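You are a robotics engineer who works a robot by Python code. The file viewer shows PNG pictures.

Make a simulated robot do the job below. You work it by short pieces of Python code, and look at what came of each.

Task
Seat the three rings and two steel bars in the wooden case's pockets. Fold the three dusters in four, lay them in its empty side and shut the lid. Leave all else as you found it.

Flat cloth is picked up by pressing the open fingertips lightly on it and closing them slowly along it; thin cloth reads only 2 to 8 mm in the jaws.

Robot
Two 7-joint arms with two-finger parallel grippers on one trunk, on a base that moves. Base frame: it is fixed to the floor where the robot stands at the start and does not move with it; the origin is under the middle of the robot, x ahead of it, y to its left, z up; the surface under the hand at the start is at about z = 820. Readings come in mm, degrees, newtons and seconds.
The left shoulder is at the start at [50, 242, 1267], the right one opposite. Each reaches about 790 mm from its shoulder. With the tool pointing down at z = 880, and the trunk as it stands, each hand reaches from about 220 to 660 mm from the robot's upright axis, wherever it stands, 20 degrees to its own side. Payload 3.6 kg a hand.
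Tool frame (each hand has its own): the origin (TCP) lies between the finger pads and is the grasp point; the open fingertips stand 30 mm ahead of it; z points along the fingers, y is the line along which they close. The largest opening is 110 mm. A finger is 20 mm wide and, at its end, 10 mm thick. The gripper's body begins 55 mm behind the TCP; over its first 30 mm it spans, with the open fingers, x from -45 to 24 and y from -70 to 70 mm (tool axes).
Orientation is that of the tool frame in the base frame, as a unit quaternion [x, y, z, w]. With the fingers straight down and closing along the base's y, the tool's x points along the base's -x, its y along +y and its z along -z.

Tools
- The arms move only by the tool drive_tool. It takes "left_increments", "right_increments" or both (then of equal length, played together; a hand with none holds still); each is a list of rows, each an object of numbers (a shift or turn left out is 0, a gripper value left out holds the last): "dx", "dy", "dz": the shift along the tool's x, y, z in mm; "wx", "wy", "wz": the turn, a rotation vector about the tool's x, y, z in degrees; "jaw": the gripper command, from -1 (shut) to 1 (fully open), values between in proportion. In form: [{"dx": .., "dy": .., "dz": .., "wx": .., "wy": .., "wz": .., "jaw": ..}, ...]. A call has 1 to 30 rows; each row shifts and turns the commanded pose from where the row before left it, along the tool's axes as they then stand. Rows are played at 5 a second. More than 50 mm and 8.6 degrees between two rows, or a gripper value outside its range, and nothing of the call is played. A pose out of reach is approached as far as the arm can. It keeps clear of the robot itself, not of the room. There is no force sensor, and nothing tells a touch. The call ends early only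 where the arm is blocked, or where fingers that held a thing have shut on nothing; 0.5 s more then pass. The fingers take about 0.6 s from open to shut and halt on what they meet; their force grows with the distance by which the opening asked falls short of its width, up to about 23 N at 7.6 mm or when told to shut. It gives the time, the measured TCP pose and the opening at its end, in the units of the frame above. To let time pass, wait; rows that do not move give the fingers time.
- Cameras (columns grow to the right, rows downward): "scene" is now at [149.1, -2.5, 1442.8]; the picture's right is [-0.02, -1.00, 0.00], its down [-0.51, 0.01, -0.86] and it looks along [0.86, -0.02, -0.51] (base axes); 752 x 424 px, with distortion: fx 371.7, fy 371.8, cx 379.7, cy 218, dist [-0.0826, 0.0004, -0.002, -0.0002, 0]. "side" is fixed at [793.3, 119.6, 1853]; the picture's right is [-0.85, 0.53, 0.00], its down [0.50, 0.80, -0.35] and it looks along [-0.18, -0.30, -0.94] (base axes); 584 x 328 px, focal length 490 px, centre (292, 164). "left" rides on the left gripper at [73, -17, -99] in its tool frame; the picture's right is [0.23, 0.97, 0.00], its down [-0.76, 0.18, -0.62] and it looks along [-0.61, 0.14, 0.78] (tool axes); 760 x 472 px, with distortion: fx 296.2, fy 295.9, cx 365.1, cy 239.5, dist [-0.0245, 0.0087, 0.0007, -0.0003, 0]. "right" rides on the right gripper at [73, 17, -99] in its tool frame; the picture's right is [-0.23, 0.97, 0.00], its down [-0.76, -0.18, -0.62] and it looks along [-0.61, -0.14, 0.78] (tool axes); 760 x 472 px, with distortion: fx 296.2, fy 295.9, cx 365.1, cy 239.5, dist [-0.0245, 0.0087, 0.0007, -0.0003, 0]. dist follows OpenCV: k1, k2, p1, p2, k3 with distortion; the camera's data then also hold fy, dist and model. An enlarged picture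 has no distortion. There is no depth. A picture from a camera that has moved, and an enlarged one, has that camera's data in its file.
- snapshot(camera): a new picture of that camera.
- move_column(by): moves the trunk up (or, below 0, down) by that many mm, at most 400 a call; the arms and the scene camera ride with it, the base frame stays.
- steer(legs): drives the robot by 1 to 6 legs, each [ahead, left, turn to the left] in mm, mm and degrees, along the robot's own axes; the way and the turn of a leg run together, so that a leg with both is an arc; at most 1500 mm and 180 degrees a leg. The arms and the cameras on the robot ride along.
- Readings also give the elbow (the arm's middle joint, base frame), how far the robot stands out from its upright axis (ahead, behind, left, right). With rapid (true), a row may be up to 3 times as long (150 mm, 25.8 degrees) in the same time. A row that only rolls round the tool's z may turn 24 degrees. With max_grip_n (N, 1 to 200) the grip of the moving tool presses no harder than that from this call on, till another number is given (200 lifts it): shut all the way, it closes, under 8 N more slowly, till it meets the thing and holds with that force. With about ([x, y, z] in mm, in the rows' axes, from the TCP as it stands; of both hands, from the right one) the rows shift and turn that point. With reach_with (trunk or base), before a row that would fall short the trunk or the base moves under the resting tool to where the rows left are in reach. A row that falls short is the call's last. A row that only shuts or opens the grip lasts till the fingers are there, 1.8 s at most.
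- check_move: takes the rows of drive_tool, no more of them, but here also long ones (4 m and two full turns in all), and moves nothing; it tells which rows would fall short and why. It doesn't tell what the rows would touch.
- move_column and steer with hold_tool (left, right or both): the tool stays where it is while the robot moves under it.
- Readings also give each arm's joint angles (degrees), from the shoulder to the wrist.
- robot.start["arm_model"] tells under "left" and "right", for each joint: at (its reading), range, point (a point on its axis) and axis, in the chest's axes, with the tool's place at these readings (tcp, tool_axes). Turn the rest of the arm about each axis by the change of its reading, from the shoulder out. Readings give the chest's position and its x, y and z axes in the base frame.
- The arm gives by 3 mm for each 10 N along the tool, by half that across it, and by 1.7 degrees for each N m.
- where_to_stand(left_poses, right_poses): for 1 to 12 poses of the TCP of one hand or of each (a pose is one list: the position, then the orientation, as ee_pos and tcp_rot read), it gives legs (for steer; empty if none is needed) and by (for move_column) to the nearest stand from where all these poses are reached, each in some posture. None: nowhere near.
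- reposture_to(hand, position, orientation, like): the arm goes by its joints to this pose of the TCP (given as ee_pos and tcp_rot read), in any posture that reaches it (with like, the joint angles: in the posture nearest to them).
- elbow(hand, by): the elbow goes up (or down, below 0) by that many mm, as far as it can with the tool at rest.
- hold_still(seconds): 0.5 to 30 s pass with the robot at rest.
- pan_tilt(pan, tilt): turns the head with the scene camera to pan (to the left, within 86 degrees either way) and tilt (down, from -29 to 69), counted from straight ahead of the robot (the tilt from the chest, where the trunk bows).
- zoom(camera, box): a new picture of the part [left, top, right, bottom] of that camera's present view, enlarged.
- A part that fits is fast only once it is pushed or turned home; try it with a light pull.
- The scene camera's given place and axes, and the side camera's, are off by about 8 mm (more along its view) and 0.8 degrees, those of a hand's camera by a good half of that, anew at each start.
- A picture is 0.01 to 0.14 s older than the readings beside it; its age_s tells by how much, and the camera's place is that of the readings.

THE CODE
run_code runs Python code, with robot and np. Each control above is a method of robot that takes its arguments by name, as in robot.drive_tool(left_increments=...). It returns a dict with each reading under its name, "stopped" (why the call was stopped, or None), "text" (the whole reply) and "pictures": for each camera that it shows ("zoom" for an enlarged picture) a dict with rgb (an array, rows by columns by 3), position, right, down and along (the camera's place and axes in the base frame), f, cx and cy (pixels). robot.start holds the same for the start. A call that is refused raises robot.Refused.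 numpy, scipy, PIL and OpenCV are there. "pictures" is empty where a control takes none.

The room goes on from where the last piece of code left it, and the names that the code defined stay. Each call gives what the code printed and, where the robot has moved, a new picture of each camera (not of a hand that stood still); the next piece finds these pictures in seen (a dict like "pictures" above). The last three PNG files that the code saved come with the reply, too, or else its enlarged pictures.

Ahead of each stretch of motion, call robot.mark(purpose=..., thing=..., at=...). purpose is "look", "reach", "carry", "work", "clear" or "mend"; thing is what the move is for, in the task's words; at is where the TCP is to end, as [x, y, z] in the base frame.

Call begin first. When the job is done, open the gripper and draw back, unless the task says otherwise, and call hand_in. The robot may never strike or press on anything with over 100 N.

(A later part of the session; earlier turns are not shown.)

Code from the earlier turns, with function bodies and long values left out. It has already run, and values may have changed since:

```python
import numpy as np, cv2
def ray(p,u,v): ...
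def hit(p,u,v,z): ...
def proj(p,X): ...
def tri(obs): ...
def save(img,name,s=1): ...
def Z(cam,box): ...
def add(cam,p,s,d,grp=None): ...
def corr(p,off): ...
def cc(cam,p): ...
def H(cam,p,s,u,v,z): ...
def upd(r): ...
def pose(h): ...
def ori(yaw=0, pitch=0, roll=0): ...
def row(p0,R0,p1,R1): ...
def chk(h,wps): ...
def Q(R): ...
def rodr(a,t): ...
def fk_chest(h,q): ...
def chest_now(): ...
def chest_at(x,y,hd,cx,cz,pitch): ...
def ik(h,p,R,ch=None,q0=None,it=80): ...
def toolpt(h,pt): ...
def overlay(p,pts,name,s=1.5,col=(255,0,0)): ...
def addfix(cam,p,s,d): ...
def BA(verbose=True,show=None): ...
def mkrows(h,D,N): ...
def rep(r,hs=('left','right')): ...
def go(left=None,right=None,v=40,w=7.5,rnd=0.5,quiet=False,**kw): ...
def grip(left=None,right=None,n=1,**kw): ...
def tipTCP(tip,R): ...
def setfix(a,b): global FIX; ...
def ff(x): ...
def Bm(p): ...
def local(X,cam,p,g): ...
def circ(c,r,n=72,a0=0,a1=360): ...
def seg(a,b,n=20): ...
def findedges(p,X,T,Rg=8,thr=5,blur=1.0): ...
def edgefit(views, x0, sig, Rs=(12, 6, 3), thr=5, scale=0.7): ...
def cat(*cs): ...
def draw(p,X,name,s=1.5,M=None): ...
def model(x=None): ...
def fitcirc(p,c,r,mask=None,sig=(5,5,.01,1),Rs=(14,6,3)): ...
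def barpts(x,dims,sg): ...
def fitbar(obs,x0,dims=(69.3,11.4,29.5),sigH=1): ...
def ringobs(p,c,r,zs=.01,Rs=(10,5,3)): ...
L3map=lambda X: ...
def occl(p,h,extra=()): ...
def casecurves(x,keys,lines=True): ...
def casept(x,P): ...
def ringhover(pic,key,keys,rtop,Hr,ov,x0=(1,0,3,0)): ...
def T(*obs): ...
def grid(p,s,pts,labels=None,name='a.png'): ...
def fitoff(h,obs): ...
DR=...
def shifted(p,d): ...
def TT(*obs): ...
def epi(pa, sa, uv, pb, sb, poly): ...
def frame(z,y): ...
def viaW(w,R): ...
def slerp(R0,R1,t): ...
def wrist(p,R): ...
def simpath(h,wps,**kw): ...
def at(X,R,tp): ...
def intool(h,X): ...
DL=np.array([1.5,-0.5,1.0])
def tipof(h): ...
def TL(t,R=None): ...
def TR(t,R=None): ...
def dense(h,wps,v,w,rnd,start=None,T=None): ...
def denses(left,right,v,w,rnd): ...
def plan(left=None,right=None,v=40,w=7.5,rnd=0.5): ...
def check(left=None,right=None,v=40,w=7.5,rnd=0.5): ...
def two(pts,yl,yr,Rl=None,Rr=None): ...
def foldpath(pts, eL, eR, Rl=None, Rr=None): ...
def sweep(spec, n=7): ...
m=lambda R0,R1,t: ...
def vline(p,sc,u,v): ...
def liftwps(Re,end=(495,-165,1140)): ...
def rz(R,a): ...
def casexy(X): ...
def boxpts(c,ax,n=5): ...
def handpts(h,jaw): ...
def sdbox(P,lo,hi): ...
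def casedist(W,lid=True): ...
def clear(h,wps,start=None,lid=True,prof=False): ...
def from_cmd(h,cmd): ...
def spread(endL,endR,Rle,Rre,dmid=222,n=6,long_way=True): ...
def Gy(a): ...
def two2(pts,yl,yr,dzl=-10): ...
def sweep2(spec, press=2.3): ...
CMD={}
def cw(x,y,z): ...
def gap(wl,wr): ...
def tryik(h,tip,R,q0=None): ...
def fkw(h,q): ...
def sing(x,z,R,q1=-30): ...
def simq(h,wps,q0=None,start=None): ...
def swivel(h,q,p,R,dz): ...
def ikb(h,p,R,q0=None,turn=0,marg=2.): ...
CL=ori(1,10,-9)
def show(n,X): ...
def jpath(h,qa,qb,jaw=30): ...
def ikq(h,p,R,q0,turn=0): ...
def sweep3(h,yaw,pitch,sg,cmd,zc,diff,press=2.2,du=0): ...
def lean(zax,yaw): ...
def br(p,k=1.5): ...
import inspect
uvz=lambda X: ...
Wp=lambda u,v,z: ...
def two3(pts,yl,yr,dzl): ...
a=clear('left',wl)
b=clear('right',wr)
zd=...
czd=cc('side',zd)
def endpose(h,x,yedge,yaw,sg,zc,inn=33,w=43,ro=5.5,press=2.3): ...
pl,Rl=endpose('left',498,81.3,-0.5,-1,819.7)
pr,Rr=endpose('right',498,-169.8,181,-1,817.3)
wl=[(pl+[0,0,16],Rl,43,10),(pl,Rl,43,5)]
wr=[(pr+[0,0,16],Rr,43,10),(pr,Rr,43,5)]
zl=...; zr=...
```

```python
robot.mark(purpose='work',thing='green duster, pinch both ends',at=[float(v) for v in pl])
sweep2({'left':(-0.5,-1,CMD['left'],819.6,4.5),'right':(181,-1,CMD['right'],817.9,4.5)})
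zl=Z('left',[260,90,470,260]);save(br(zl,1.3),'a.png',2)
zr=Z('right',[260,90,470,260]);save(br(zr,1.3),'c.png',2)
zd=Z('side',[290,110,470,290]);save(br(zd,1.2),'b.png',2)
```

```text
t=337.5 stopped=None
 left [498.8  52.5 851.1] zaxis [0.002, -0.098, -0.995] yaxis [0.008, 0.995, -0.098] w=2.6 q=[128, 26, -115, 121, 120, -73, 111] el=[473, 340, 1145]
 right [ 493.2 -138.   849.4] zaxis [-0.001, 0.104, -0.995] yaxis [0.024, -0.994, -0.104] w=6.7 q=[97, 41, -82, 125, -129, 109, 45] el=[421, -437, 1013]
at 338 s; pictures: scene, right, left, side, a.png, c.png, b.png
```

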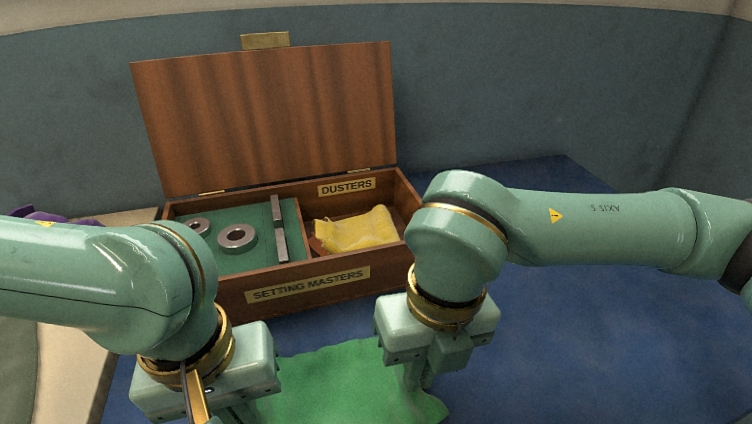

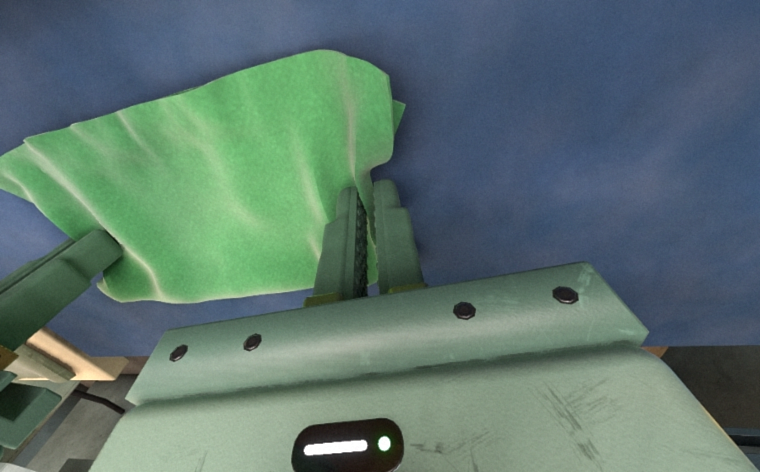

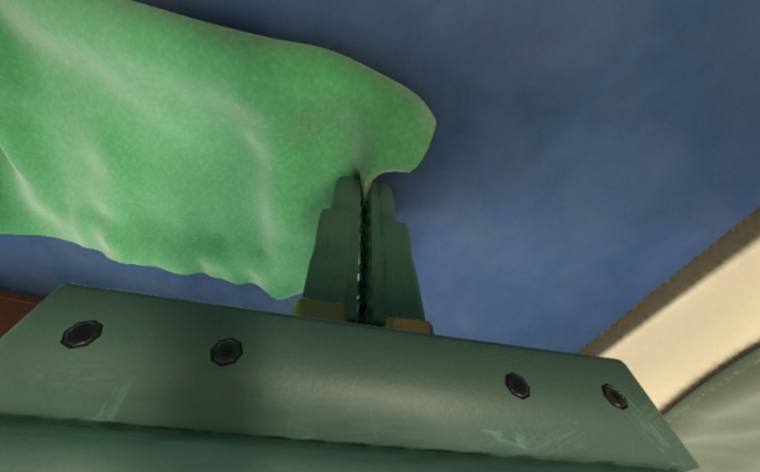

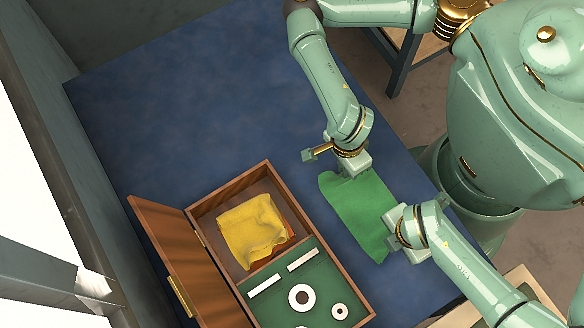

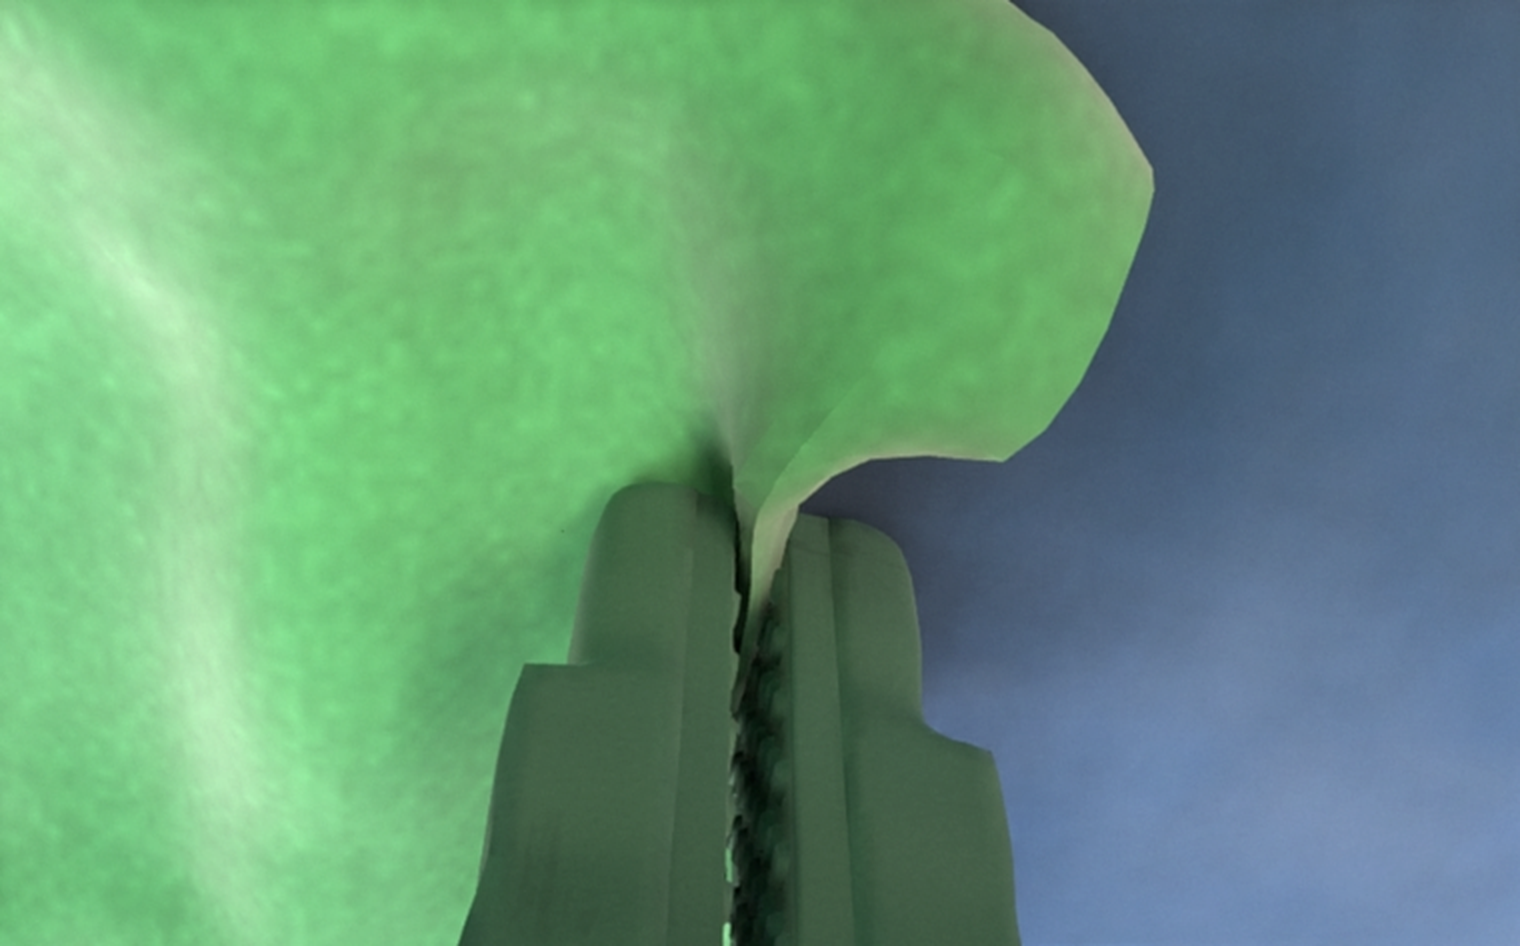

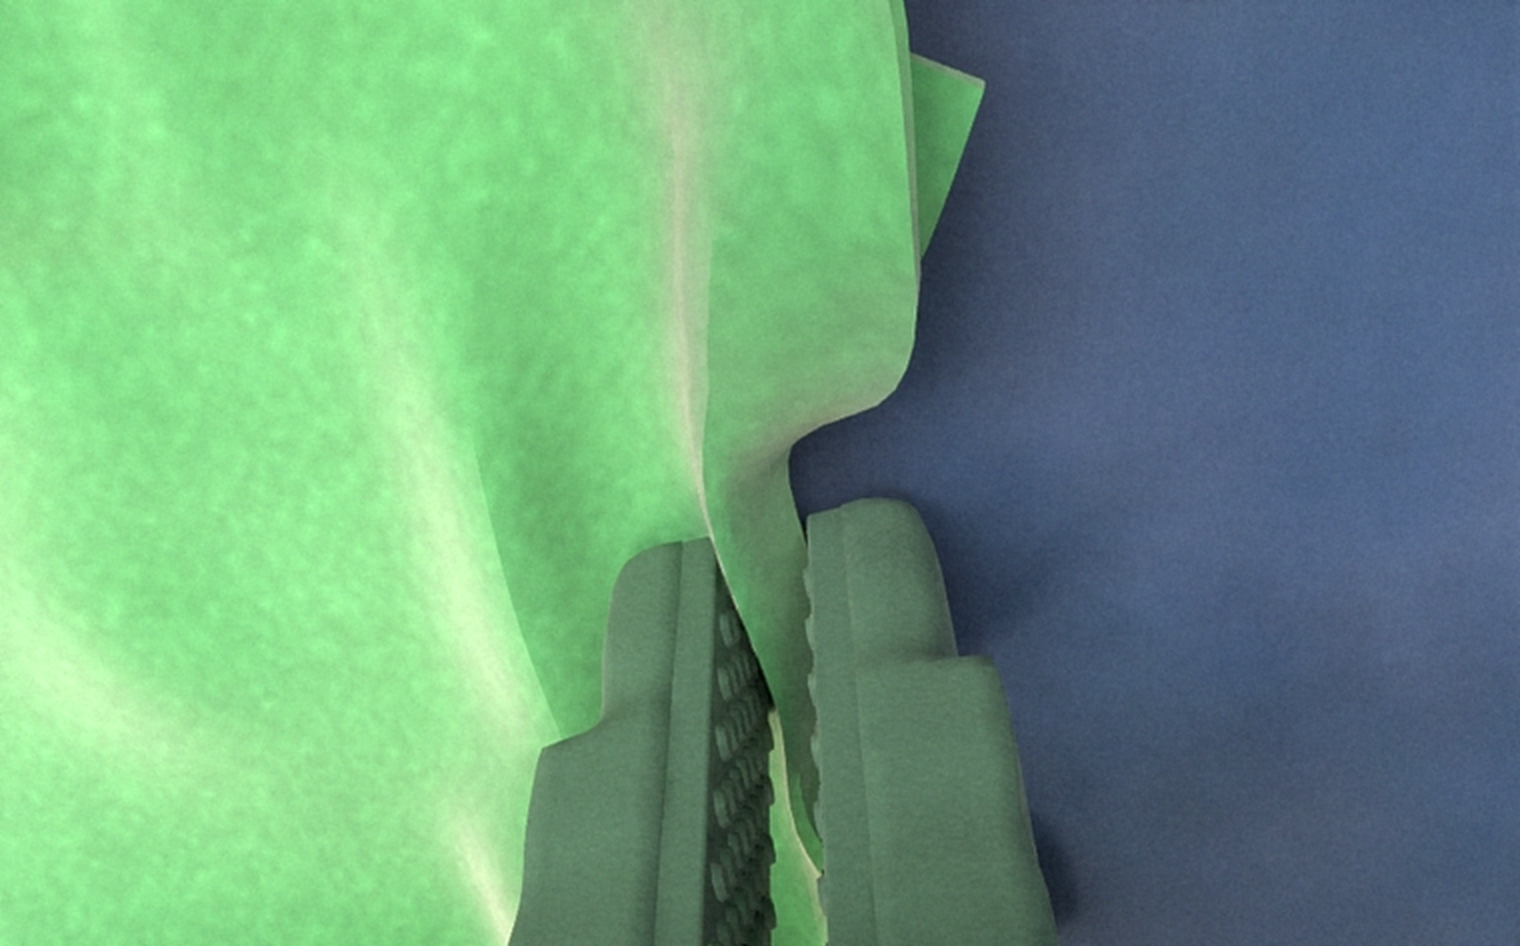

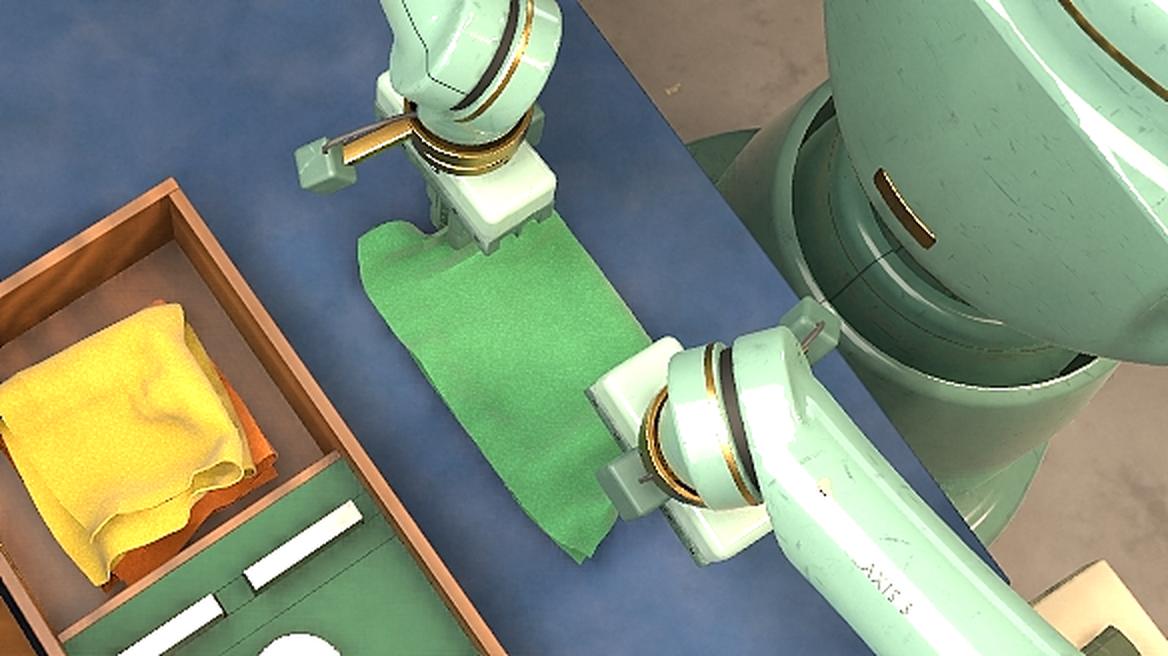

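```python
from_cmd('left',CMD['left']);from_cmd('right',CMD['right'])
Rl=ori(0,3,-8);Rr=ori(181,-3,-8)
wl=[(CMD['left'][0]+[0,-0.5,7],CMD['left'][1],0,2.5),(TL([502,44,868],Rl),Rl,0,8)]
wr=[(CMD['right'][0]+[0,0.5,7],CMD['right'][1],0,2.5),(TR([502,-134,868],Rr),Rr,0,8)]
robot.mark(purpose='carry',thing='green duster',at=[float(v) for v in TL(cw(106,131,875),CL)])
r=go(wl,wr,v=8,rnd=0.3)
zl=Z('left',[200,40,520,300]);save(br(zl,1.3),'a.png',2)
zr=Z('right',[200,40,520,300]);save(br(zr,1.3),'c.png',2)
zs=Z('scene',[190,290,480,424]);save(br(zs,1.4),'b.png',2)
```

```text
t=340.0 stopped=None
 left [502.2  47.7 899. ] zaxis [0.049, -0.136, -0.989] yaxis [0.009, 0.991, -0.136] w=2.6 q=[134, 28, -111, 122, 124, -75, 111] el=[459, 348, 1172]
 right [ 495.6 -134.6  894.4] zaxis [0.052, 0.136, -0.989] yaxis [0.026, -0.991, -0.135] w=4.4 q=[102, 41, -78, 127, -126, 111, 45] el=[422, -439, 1035]
at 340 s; pictures: scene, right, left, side, a.png, c.png, b.png
```

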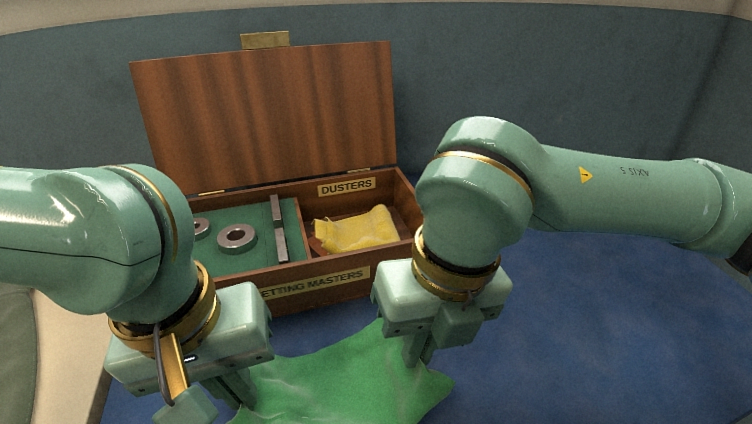

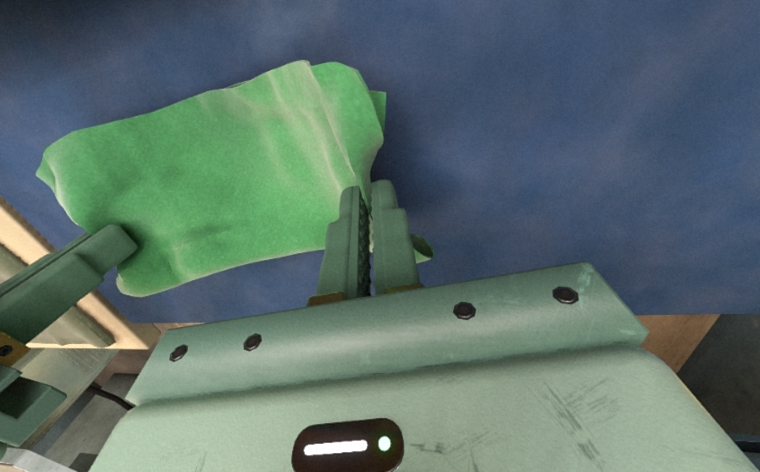

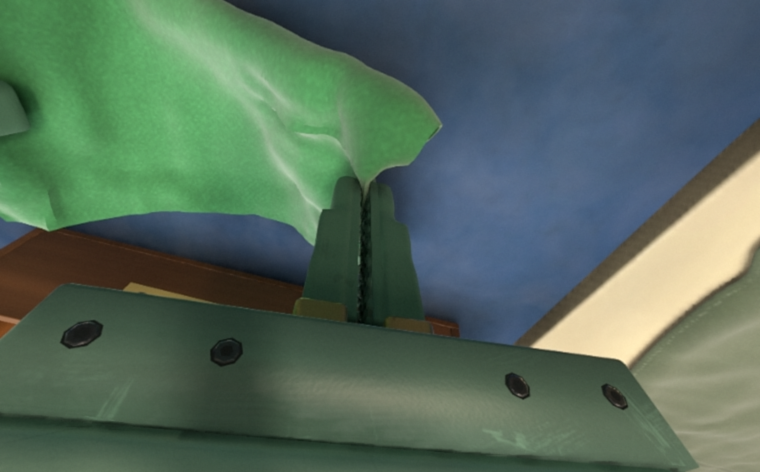

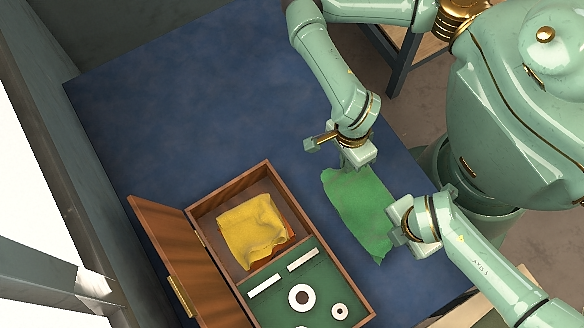

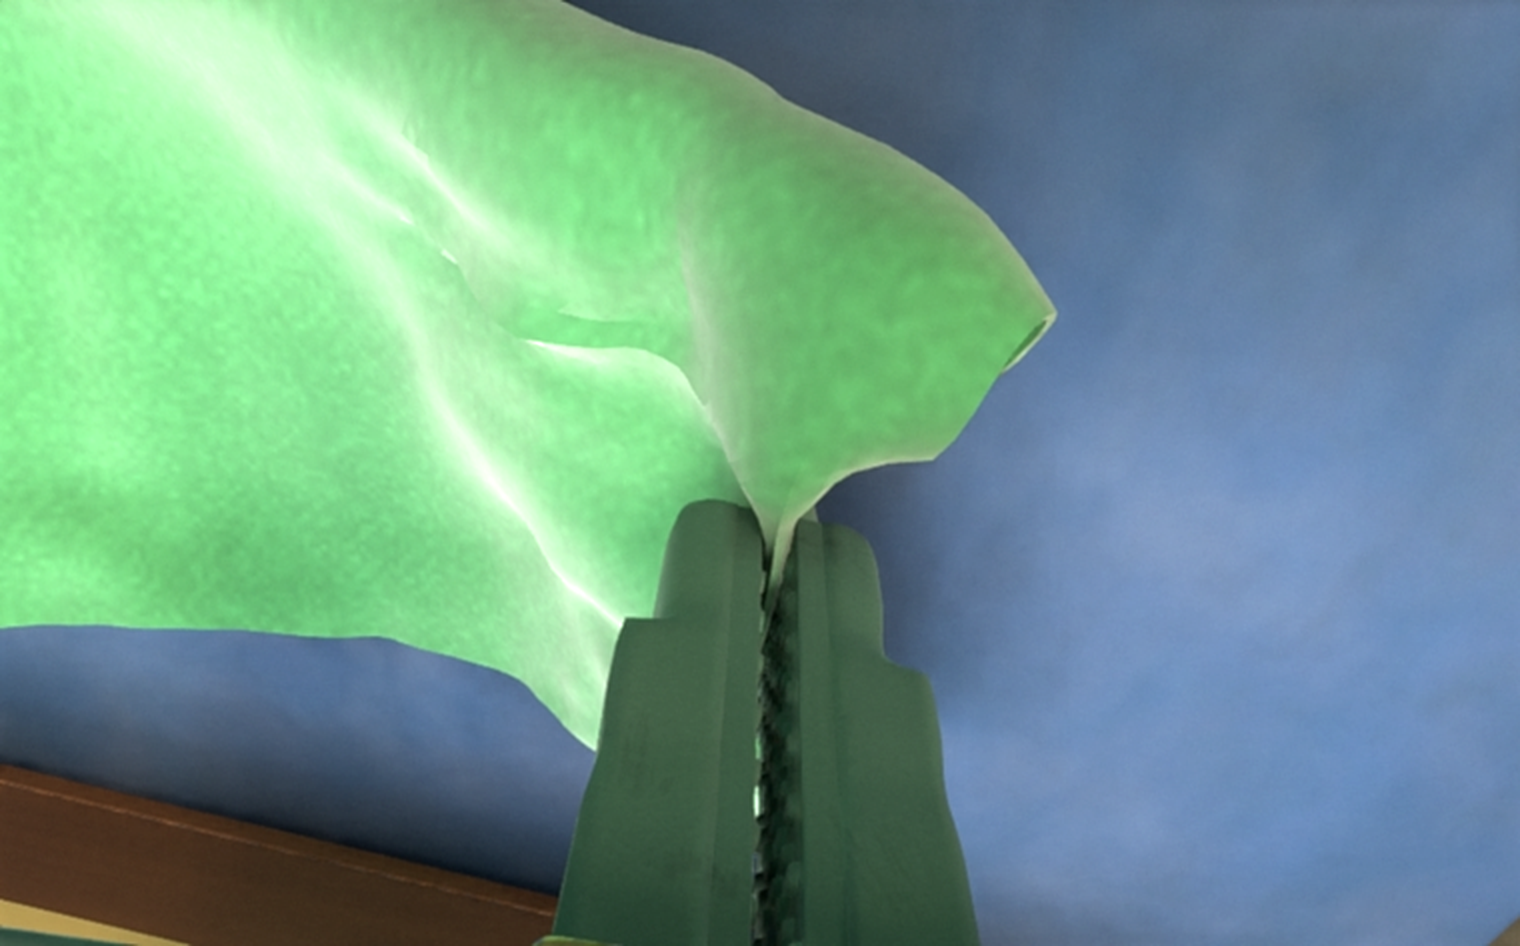

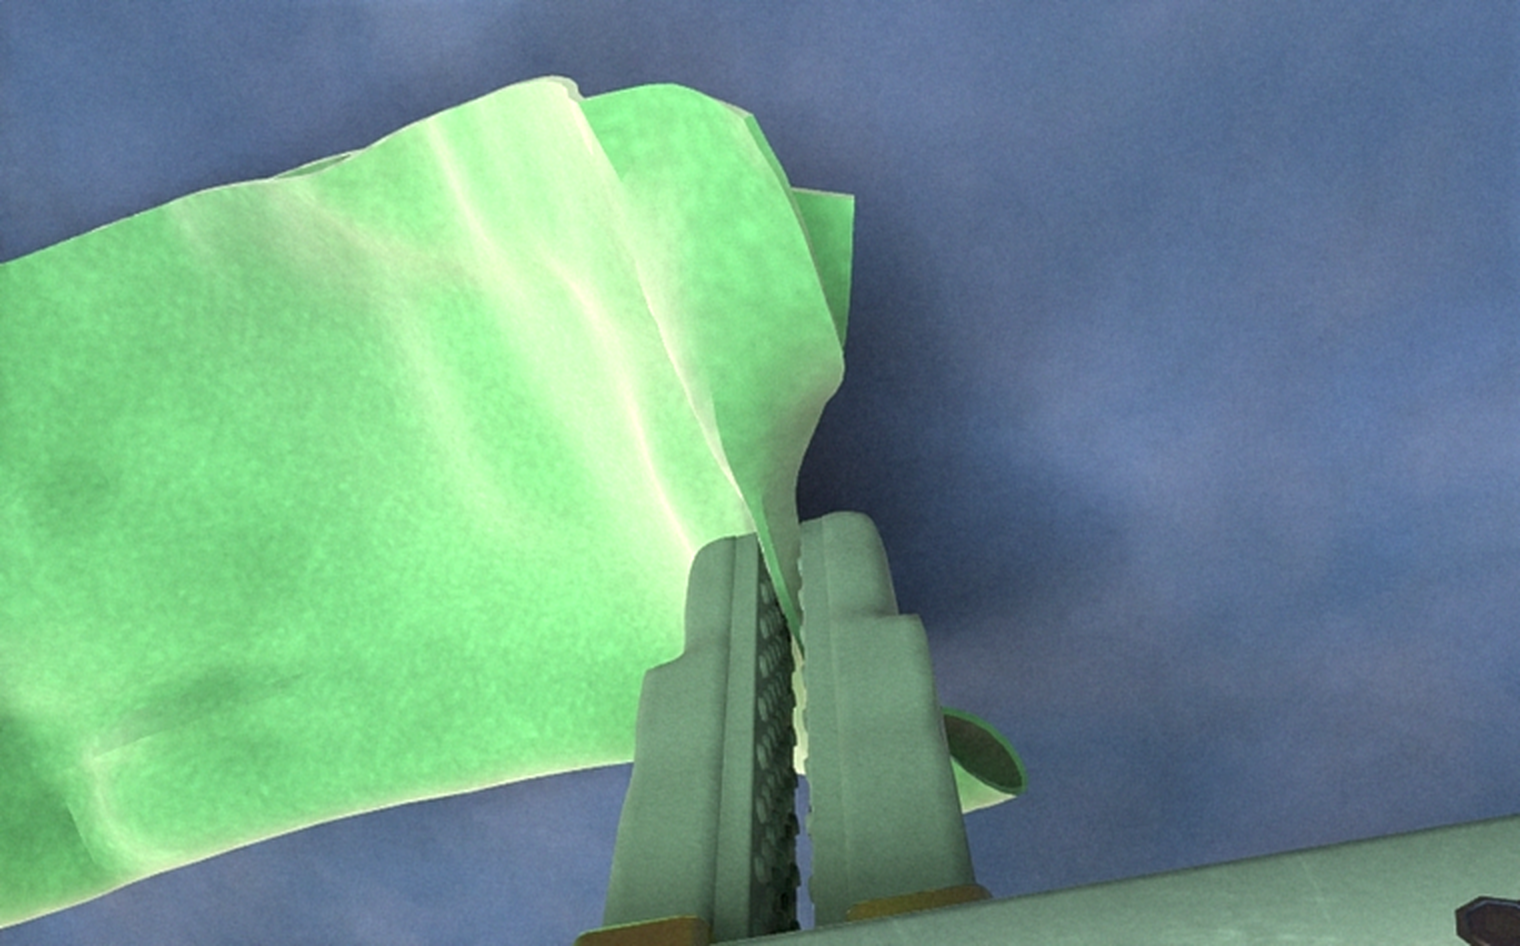

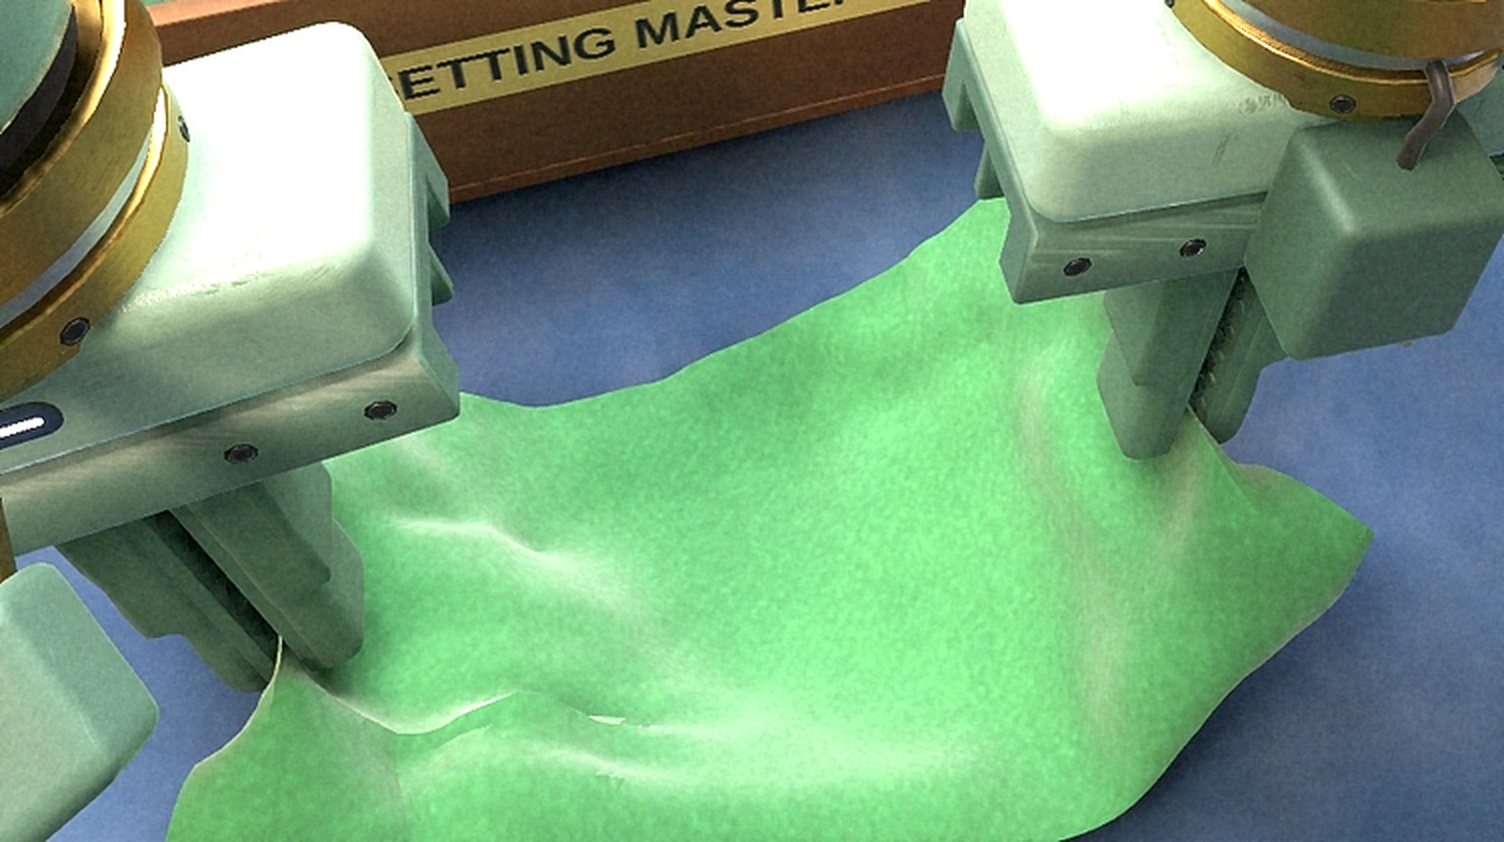

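```python
zd=Z('side',[305,150,415,275]);save(br(zd,1.2),'a.png',2)
zr2=Z('right',[20,110,200,300]);save(br(zr2,1.3),'b.png',2)
zl2=Z('left',[0,120,200,260]);save(br(zl2,1.3),'c.png',2)
czr=cc('right',zr);print([H('right',zr,2,853,195,z).round(1) for z in (825,835,845,855)]);print([(proj(cc('side',zd),[H('right',zr,2,853,195,z)])*2).round() for z in (825,835,845,855)])
```

```text
[array([ 540.8, -141.6,  825. ]), array([ 542.5, -142.8,  835. ]), array([ 544.2, -143.9,  845. ]), array([ 545.9, -145.1,  855. ])]
[array([[414., 154.]]), array([[410., 146.]]), array([[407., 138.]]), array([[404., 130.]])]
at 340 s; pictures: a.png, b.png, c.png
```

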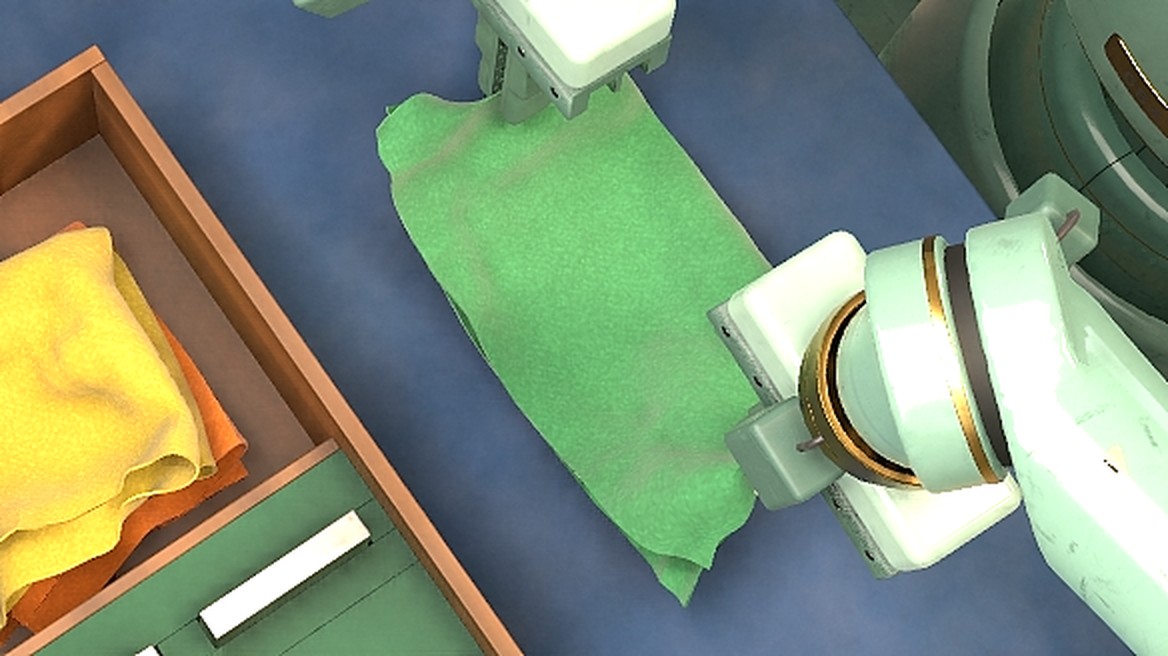

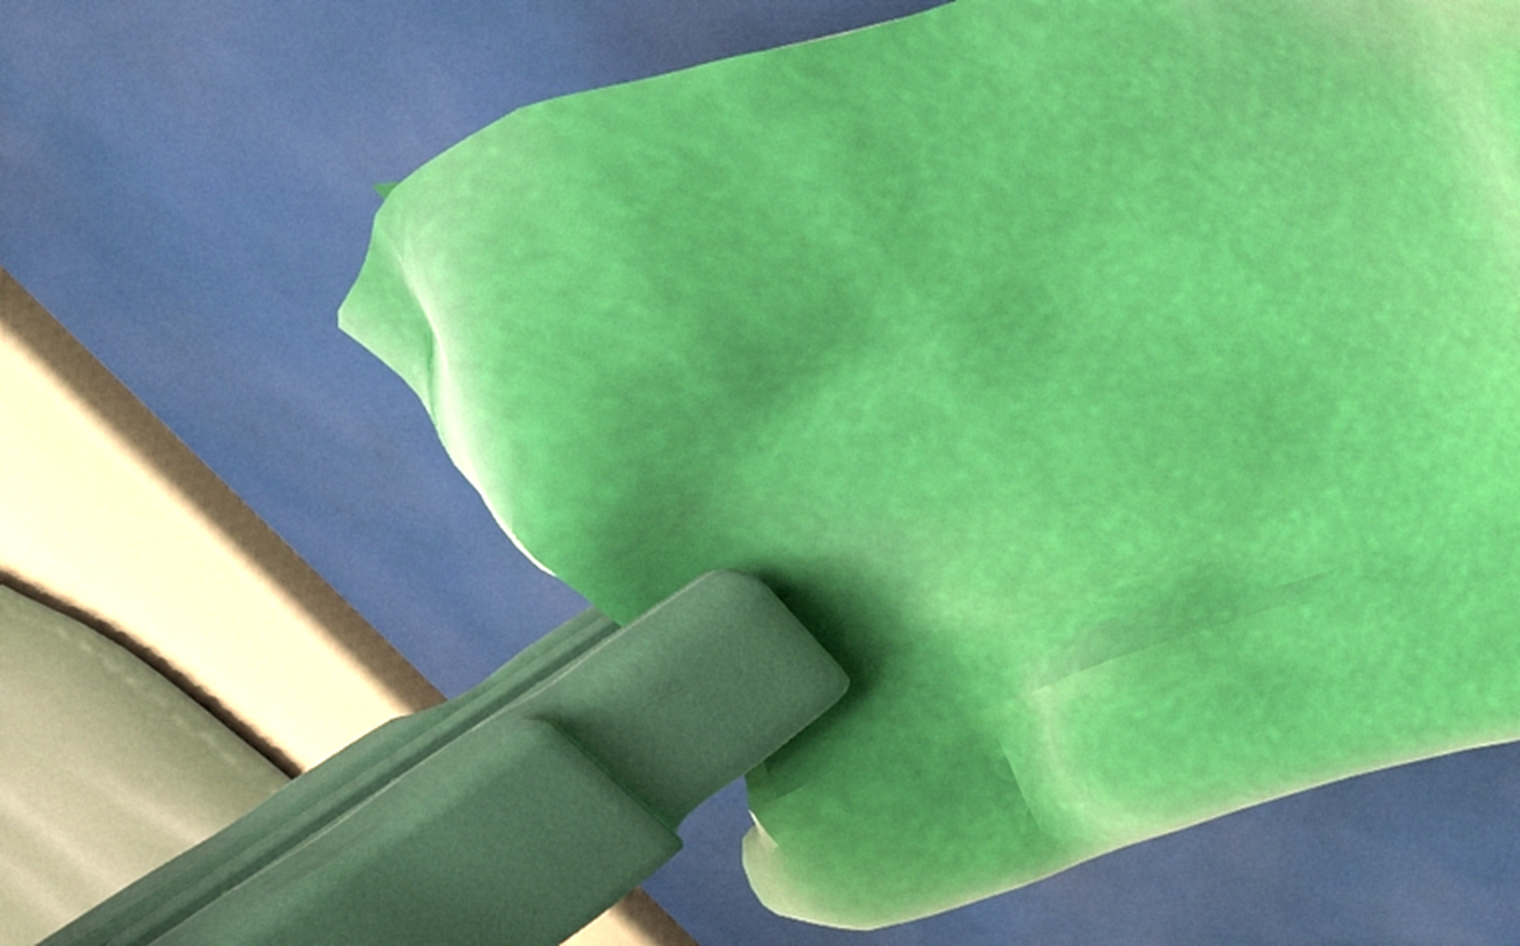

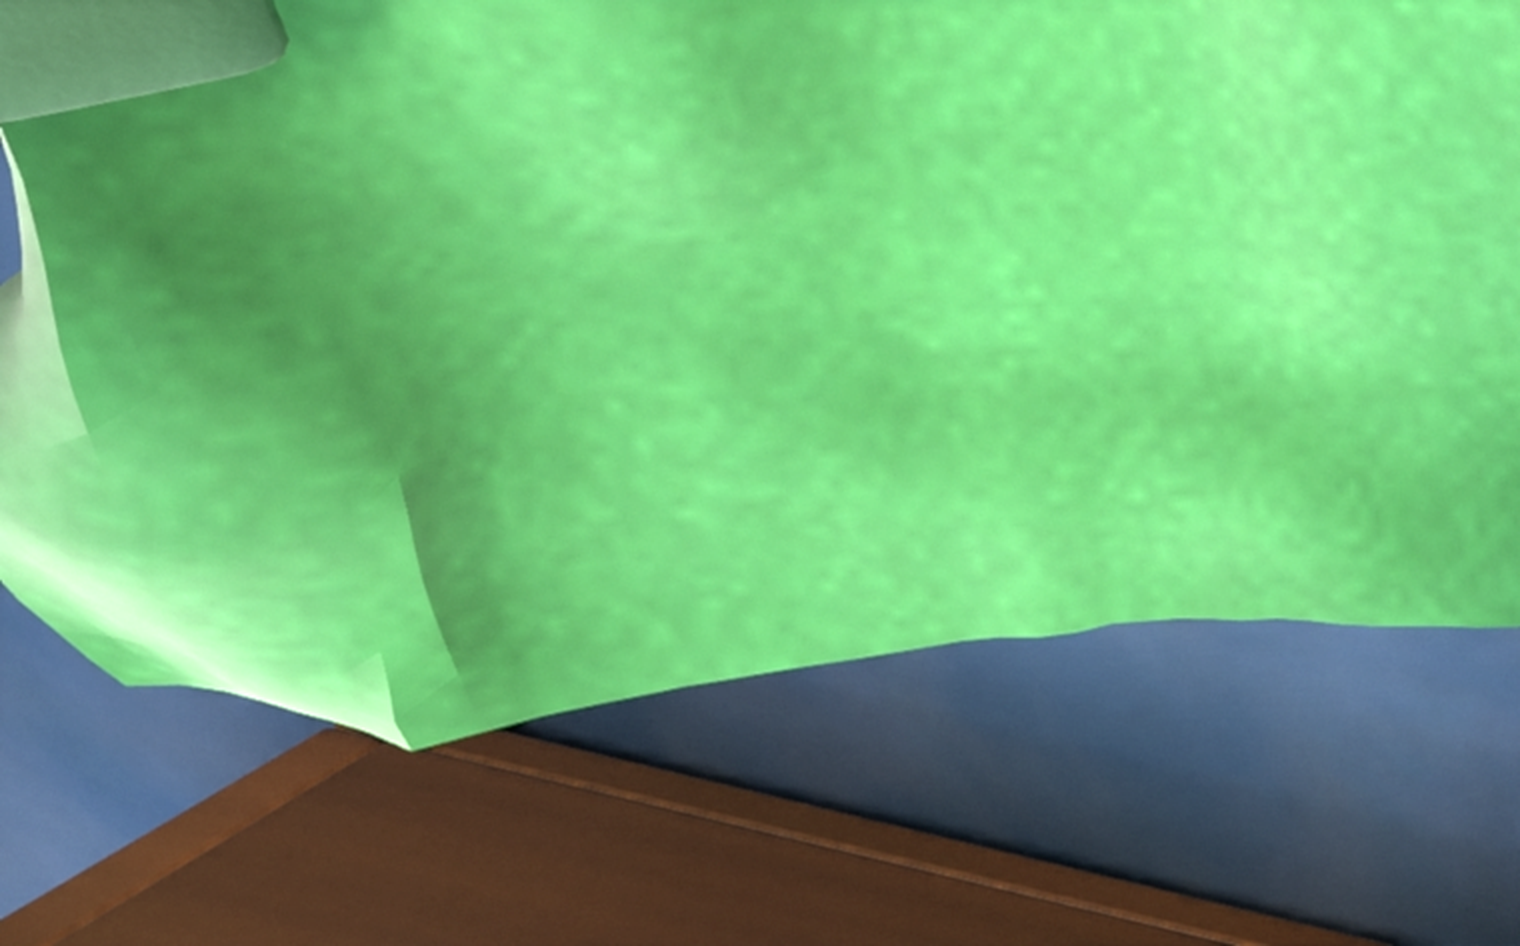

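```python
czd=cc('side',zd);czr2=cc('right',zr2)
print('R lower',TT((czd,2,388,106),(czr,2,853,195)),'R upper',TT((czd,2,377,132),(czr,2,750,115)))
print('L lower',TT((czd,2,685,607),(czr2,2,373,186)),TT((czd,2,685,607),(czr2,2,339,320)),'L upper',TT((czd,2,709,569),(czr2,2,339,320)))
dE=[(390,185),(410,240),(440,285),(465,330),(490,365),(530,420),(570,465),(620,530),(650,565)]
for uv in [(310,165),(210,188),(100,228),(5,262)]: print(epi(czr,2,uv,czd,2,dE))
```

```text
R lower (array([ 552.2, -148.9,  885.7]), [1.1, 1.1]) R upper (array([ 561.9, -141. ,  887.7]), [1.8, 1.8])
L lower (array([557.8,  77.5, 847.4]), [1.7, 1.7]) (array([552.9,  78.1, 859.8]), [9.2, 9.2]) L upper (array([546. ,  71.2, 865.6]), [1.3, 1.3])
(array([560.8, -46.3, 806.7]), np.float64(0.04), (496, 373))
(array([561.4, -29.1, 811.9]), np.float64(0.02), (519, 405))
(array([559.7,  -6.2, 814.6]), np.float64(0.04), (554, 447))
(array([558.3,  14.3, 817.1]), np.float64(0.03), (586, 486))
at 340 s; pictures: none, as the robot has not moved
```

```python
CL3=ori(2,9,-9);CR3=rz(ori(1,10,9),180)
wl=[(TL([530,32,935],CL3),CL3,0),(TL([570,12,985],CL3),CL3,0),(TL([690,-48,1015],CL3),CL3,0),(TL(cw(102,137,975),CL3),CL3,0),(TL(cw(103,133,900),CL3),CL3,0),(TL(cw(103,131,864),CL3),CL3,0)]
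wr=[(TR([529,-142,938],CR3),CR3,0),(TR([568,-153,992],CR3),CR3,0),(TR([688,-188,1038],CR3),CR3,0),(TR(cw(100,27,1050),CR3),CR3,0),(TR(cw(100,26,1005),CR3),CR3,0),(TR(cw(100,26,962),CR3),CR3,0)]
print(simq('left',wl)[::6].round());print(simq('right',wr)[::6].round());clear('left',wl,prof=True);clear('right',wr,prof=True);gap(wl,wr)
for a,b in zip(wl,wr): print(np.linalg.norm(a[0]+a[1].apply([0,0,30])-DL-b[0]-b[1].apply([0,0,30])+DR).round(),end=' ')
```

```text
[[ 133.   28. -111.  122.  124.  -75.  111.    0.  459.  348. 1172.]
 [ 138.   27. -109.  119.  128.  -77.  111.    0.  450.  346. 1192.]
 [ 142.   23. -106.  106.  138.  -84.  105.    0.  444.  324. 1217.]
 [ 139.   13. -104.   82.  144.  -92.   96.    0.  461.  270. 1209.]
 [ 132.   -2. -103.   50.  147. -100.   85.    0.  475.  187. 1177.]
 [ 121.  -19. -104.   18.  145. -102.   71.    0.  466.   99. 1115.]
 [ 116.  -15. -108.   29.  138.  -89.   72.    0.  481.  121. 1087.]]
[[ 101.   41.  -78.  126. -126.  111.   45.    0.  422. -439. 1034.]
 [ 105.   42.  -76.  126. -125.  113.   43.    0.  420. -442. 1051.]
 [ 114.   42.  -74.  117. -121.  116.   35.    0.  418. -440. 1090.]
 [ 120.   38.  -77.  100. -120.  119.   20.    0.  423. -426. 1118.]
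 [ 124.   32.  -81.   78. -120.  120.    4.    0.  437. -394. 1140.]
 [ 125.   23.  -85.   56. -120.  118.   -8.    0.  455. -352. 1145.]
 [ 117.   27.  -83.   64. -121.  111.   -1.    0.  458. -371. 1105.]]
left clearance [case, table] {'cam': [61.1, 145.4], 'body': [34.4, 113.9], 'wrist': [101.5, 180.9], 'fingers': [27.5, 40.4]}
{'cam': [220.0, 222.0, 232.0, 244.0, 248.0, 240.0, 227.0, 220.0, 206.0, 180.0, 145.0, 103.0, 69.0, 61.0], 'body': [98.0, 100.0, 115.0, 138.0, 158.0, 166.0, 170.0, 175.0, 145.0, 114.0, 96.0, 76.0, 42.0, 34.0], 'wrist': [149.0, 153.0, 176.0, 203.0, 224.0, 234.0, 237.0, 208.0, 176.0, 145.0, 126.0, 116.0, 108.0, 102.0], 'fingers': [121.0, 118.0, 105.0, 94.0, 92.0, 91.0, 93.0, 102.0, 103.0, 88.0, 66.0, 39.0, 28.0, 28.0]}
right clearance [case, table] {'cam': [67.8, 164.9], 'body': [124.0, 123.2], 'wrist': [134.3, 190.4], 'fingers': [54.4, 46.2]}
{'cam': [101.0, 105.0, 127.0, 161.0, 189.0, 212.0, 205.0, 178.0, 153.0, 126.0, 103.0, 82.0, 69.0, 68.0], 'body': [125.0, 126.0, 132.0, 147.0, 162.0, 174.0, 183.0, 190.0, 197.0, 166.0, 142.0, 132.0, 125.0, 124.0], 'wrist': [155.0, 158.0, 177.0, 205.0, 226.0, 242.0, 249.0, 241.0, 212.0, 184.0, 160.0, 143.0, 136.0, 134.0], 'fingers': [128.0, 126.0, 116.0, 104.0, 101.0, 103.0, 106.0, 114.0, 129.0, 136.0, 123.0, 88.0, 60.0, 54.0]}
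hand gap 39.5
174.0 165.0 142.0 133.0 150.0 144.0
at 340 s; pictures: none, as the robot has not moved
```

```python
r=go(wl[:2],wr[:2],v=18)
zs=Z('scene',[170,200,480,400]);save(br(zs,1.4),'b.png',2)
zd=Z('side',[270,130,430,280]);save(br(zd,1.2),'a.png',2)
zl=Z('left',[30,20,520,330]);save(br(zl,1.3),'c.png',2)
```

```text
t=342.7 stopped=None
 left [ 565.6   16.5 1015.7] zaxis [0.16, -0.152, -0.975] yaxis [-0.006, 0.988, -0.154] w=2.6 q=[142, 22, -105, 103, 140, -86, 104] el=[443, 319, 1221]
 right [ 559.  -154.3 1017.4] zaxis [0.164, 0.158, -0.974] yaxis [0.045, -0.987, -0.152] w=4.4 q=[117, 40, -74, 111, -120, 119, 29] el=[419, -435, 1107]
at 343 s; pictures: scene, right, left, side, b.png, a.png, c.png
```

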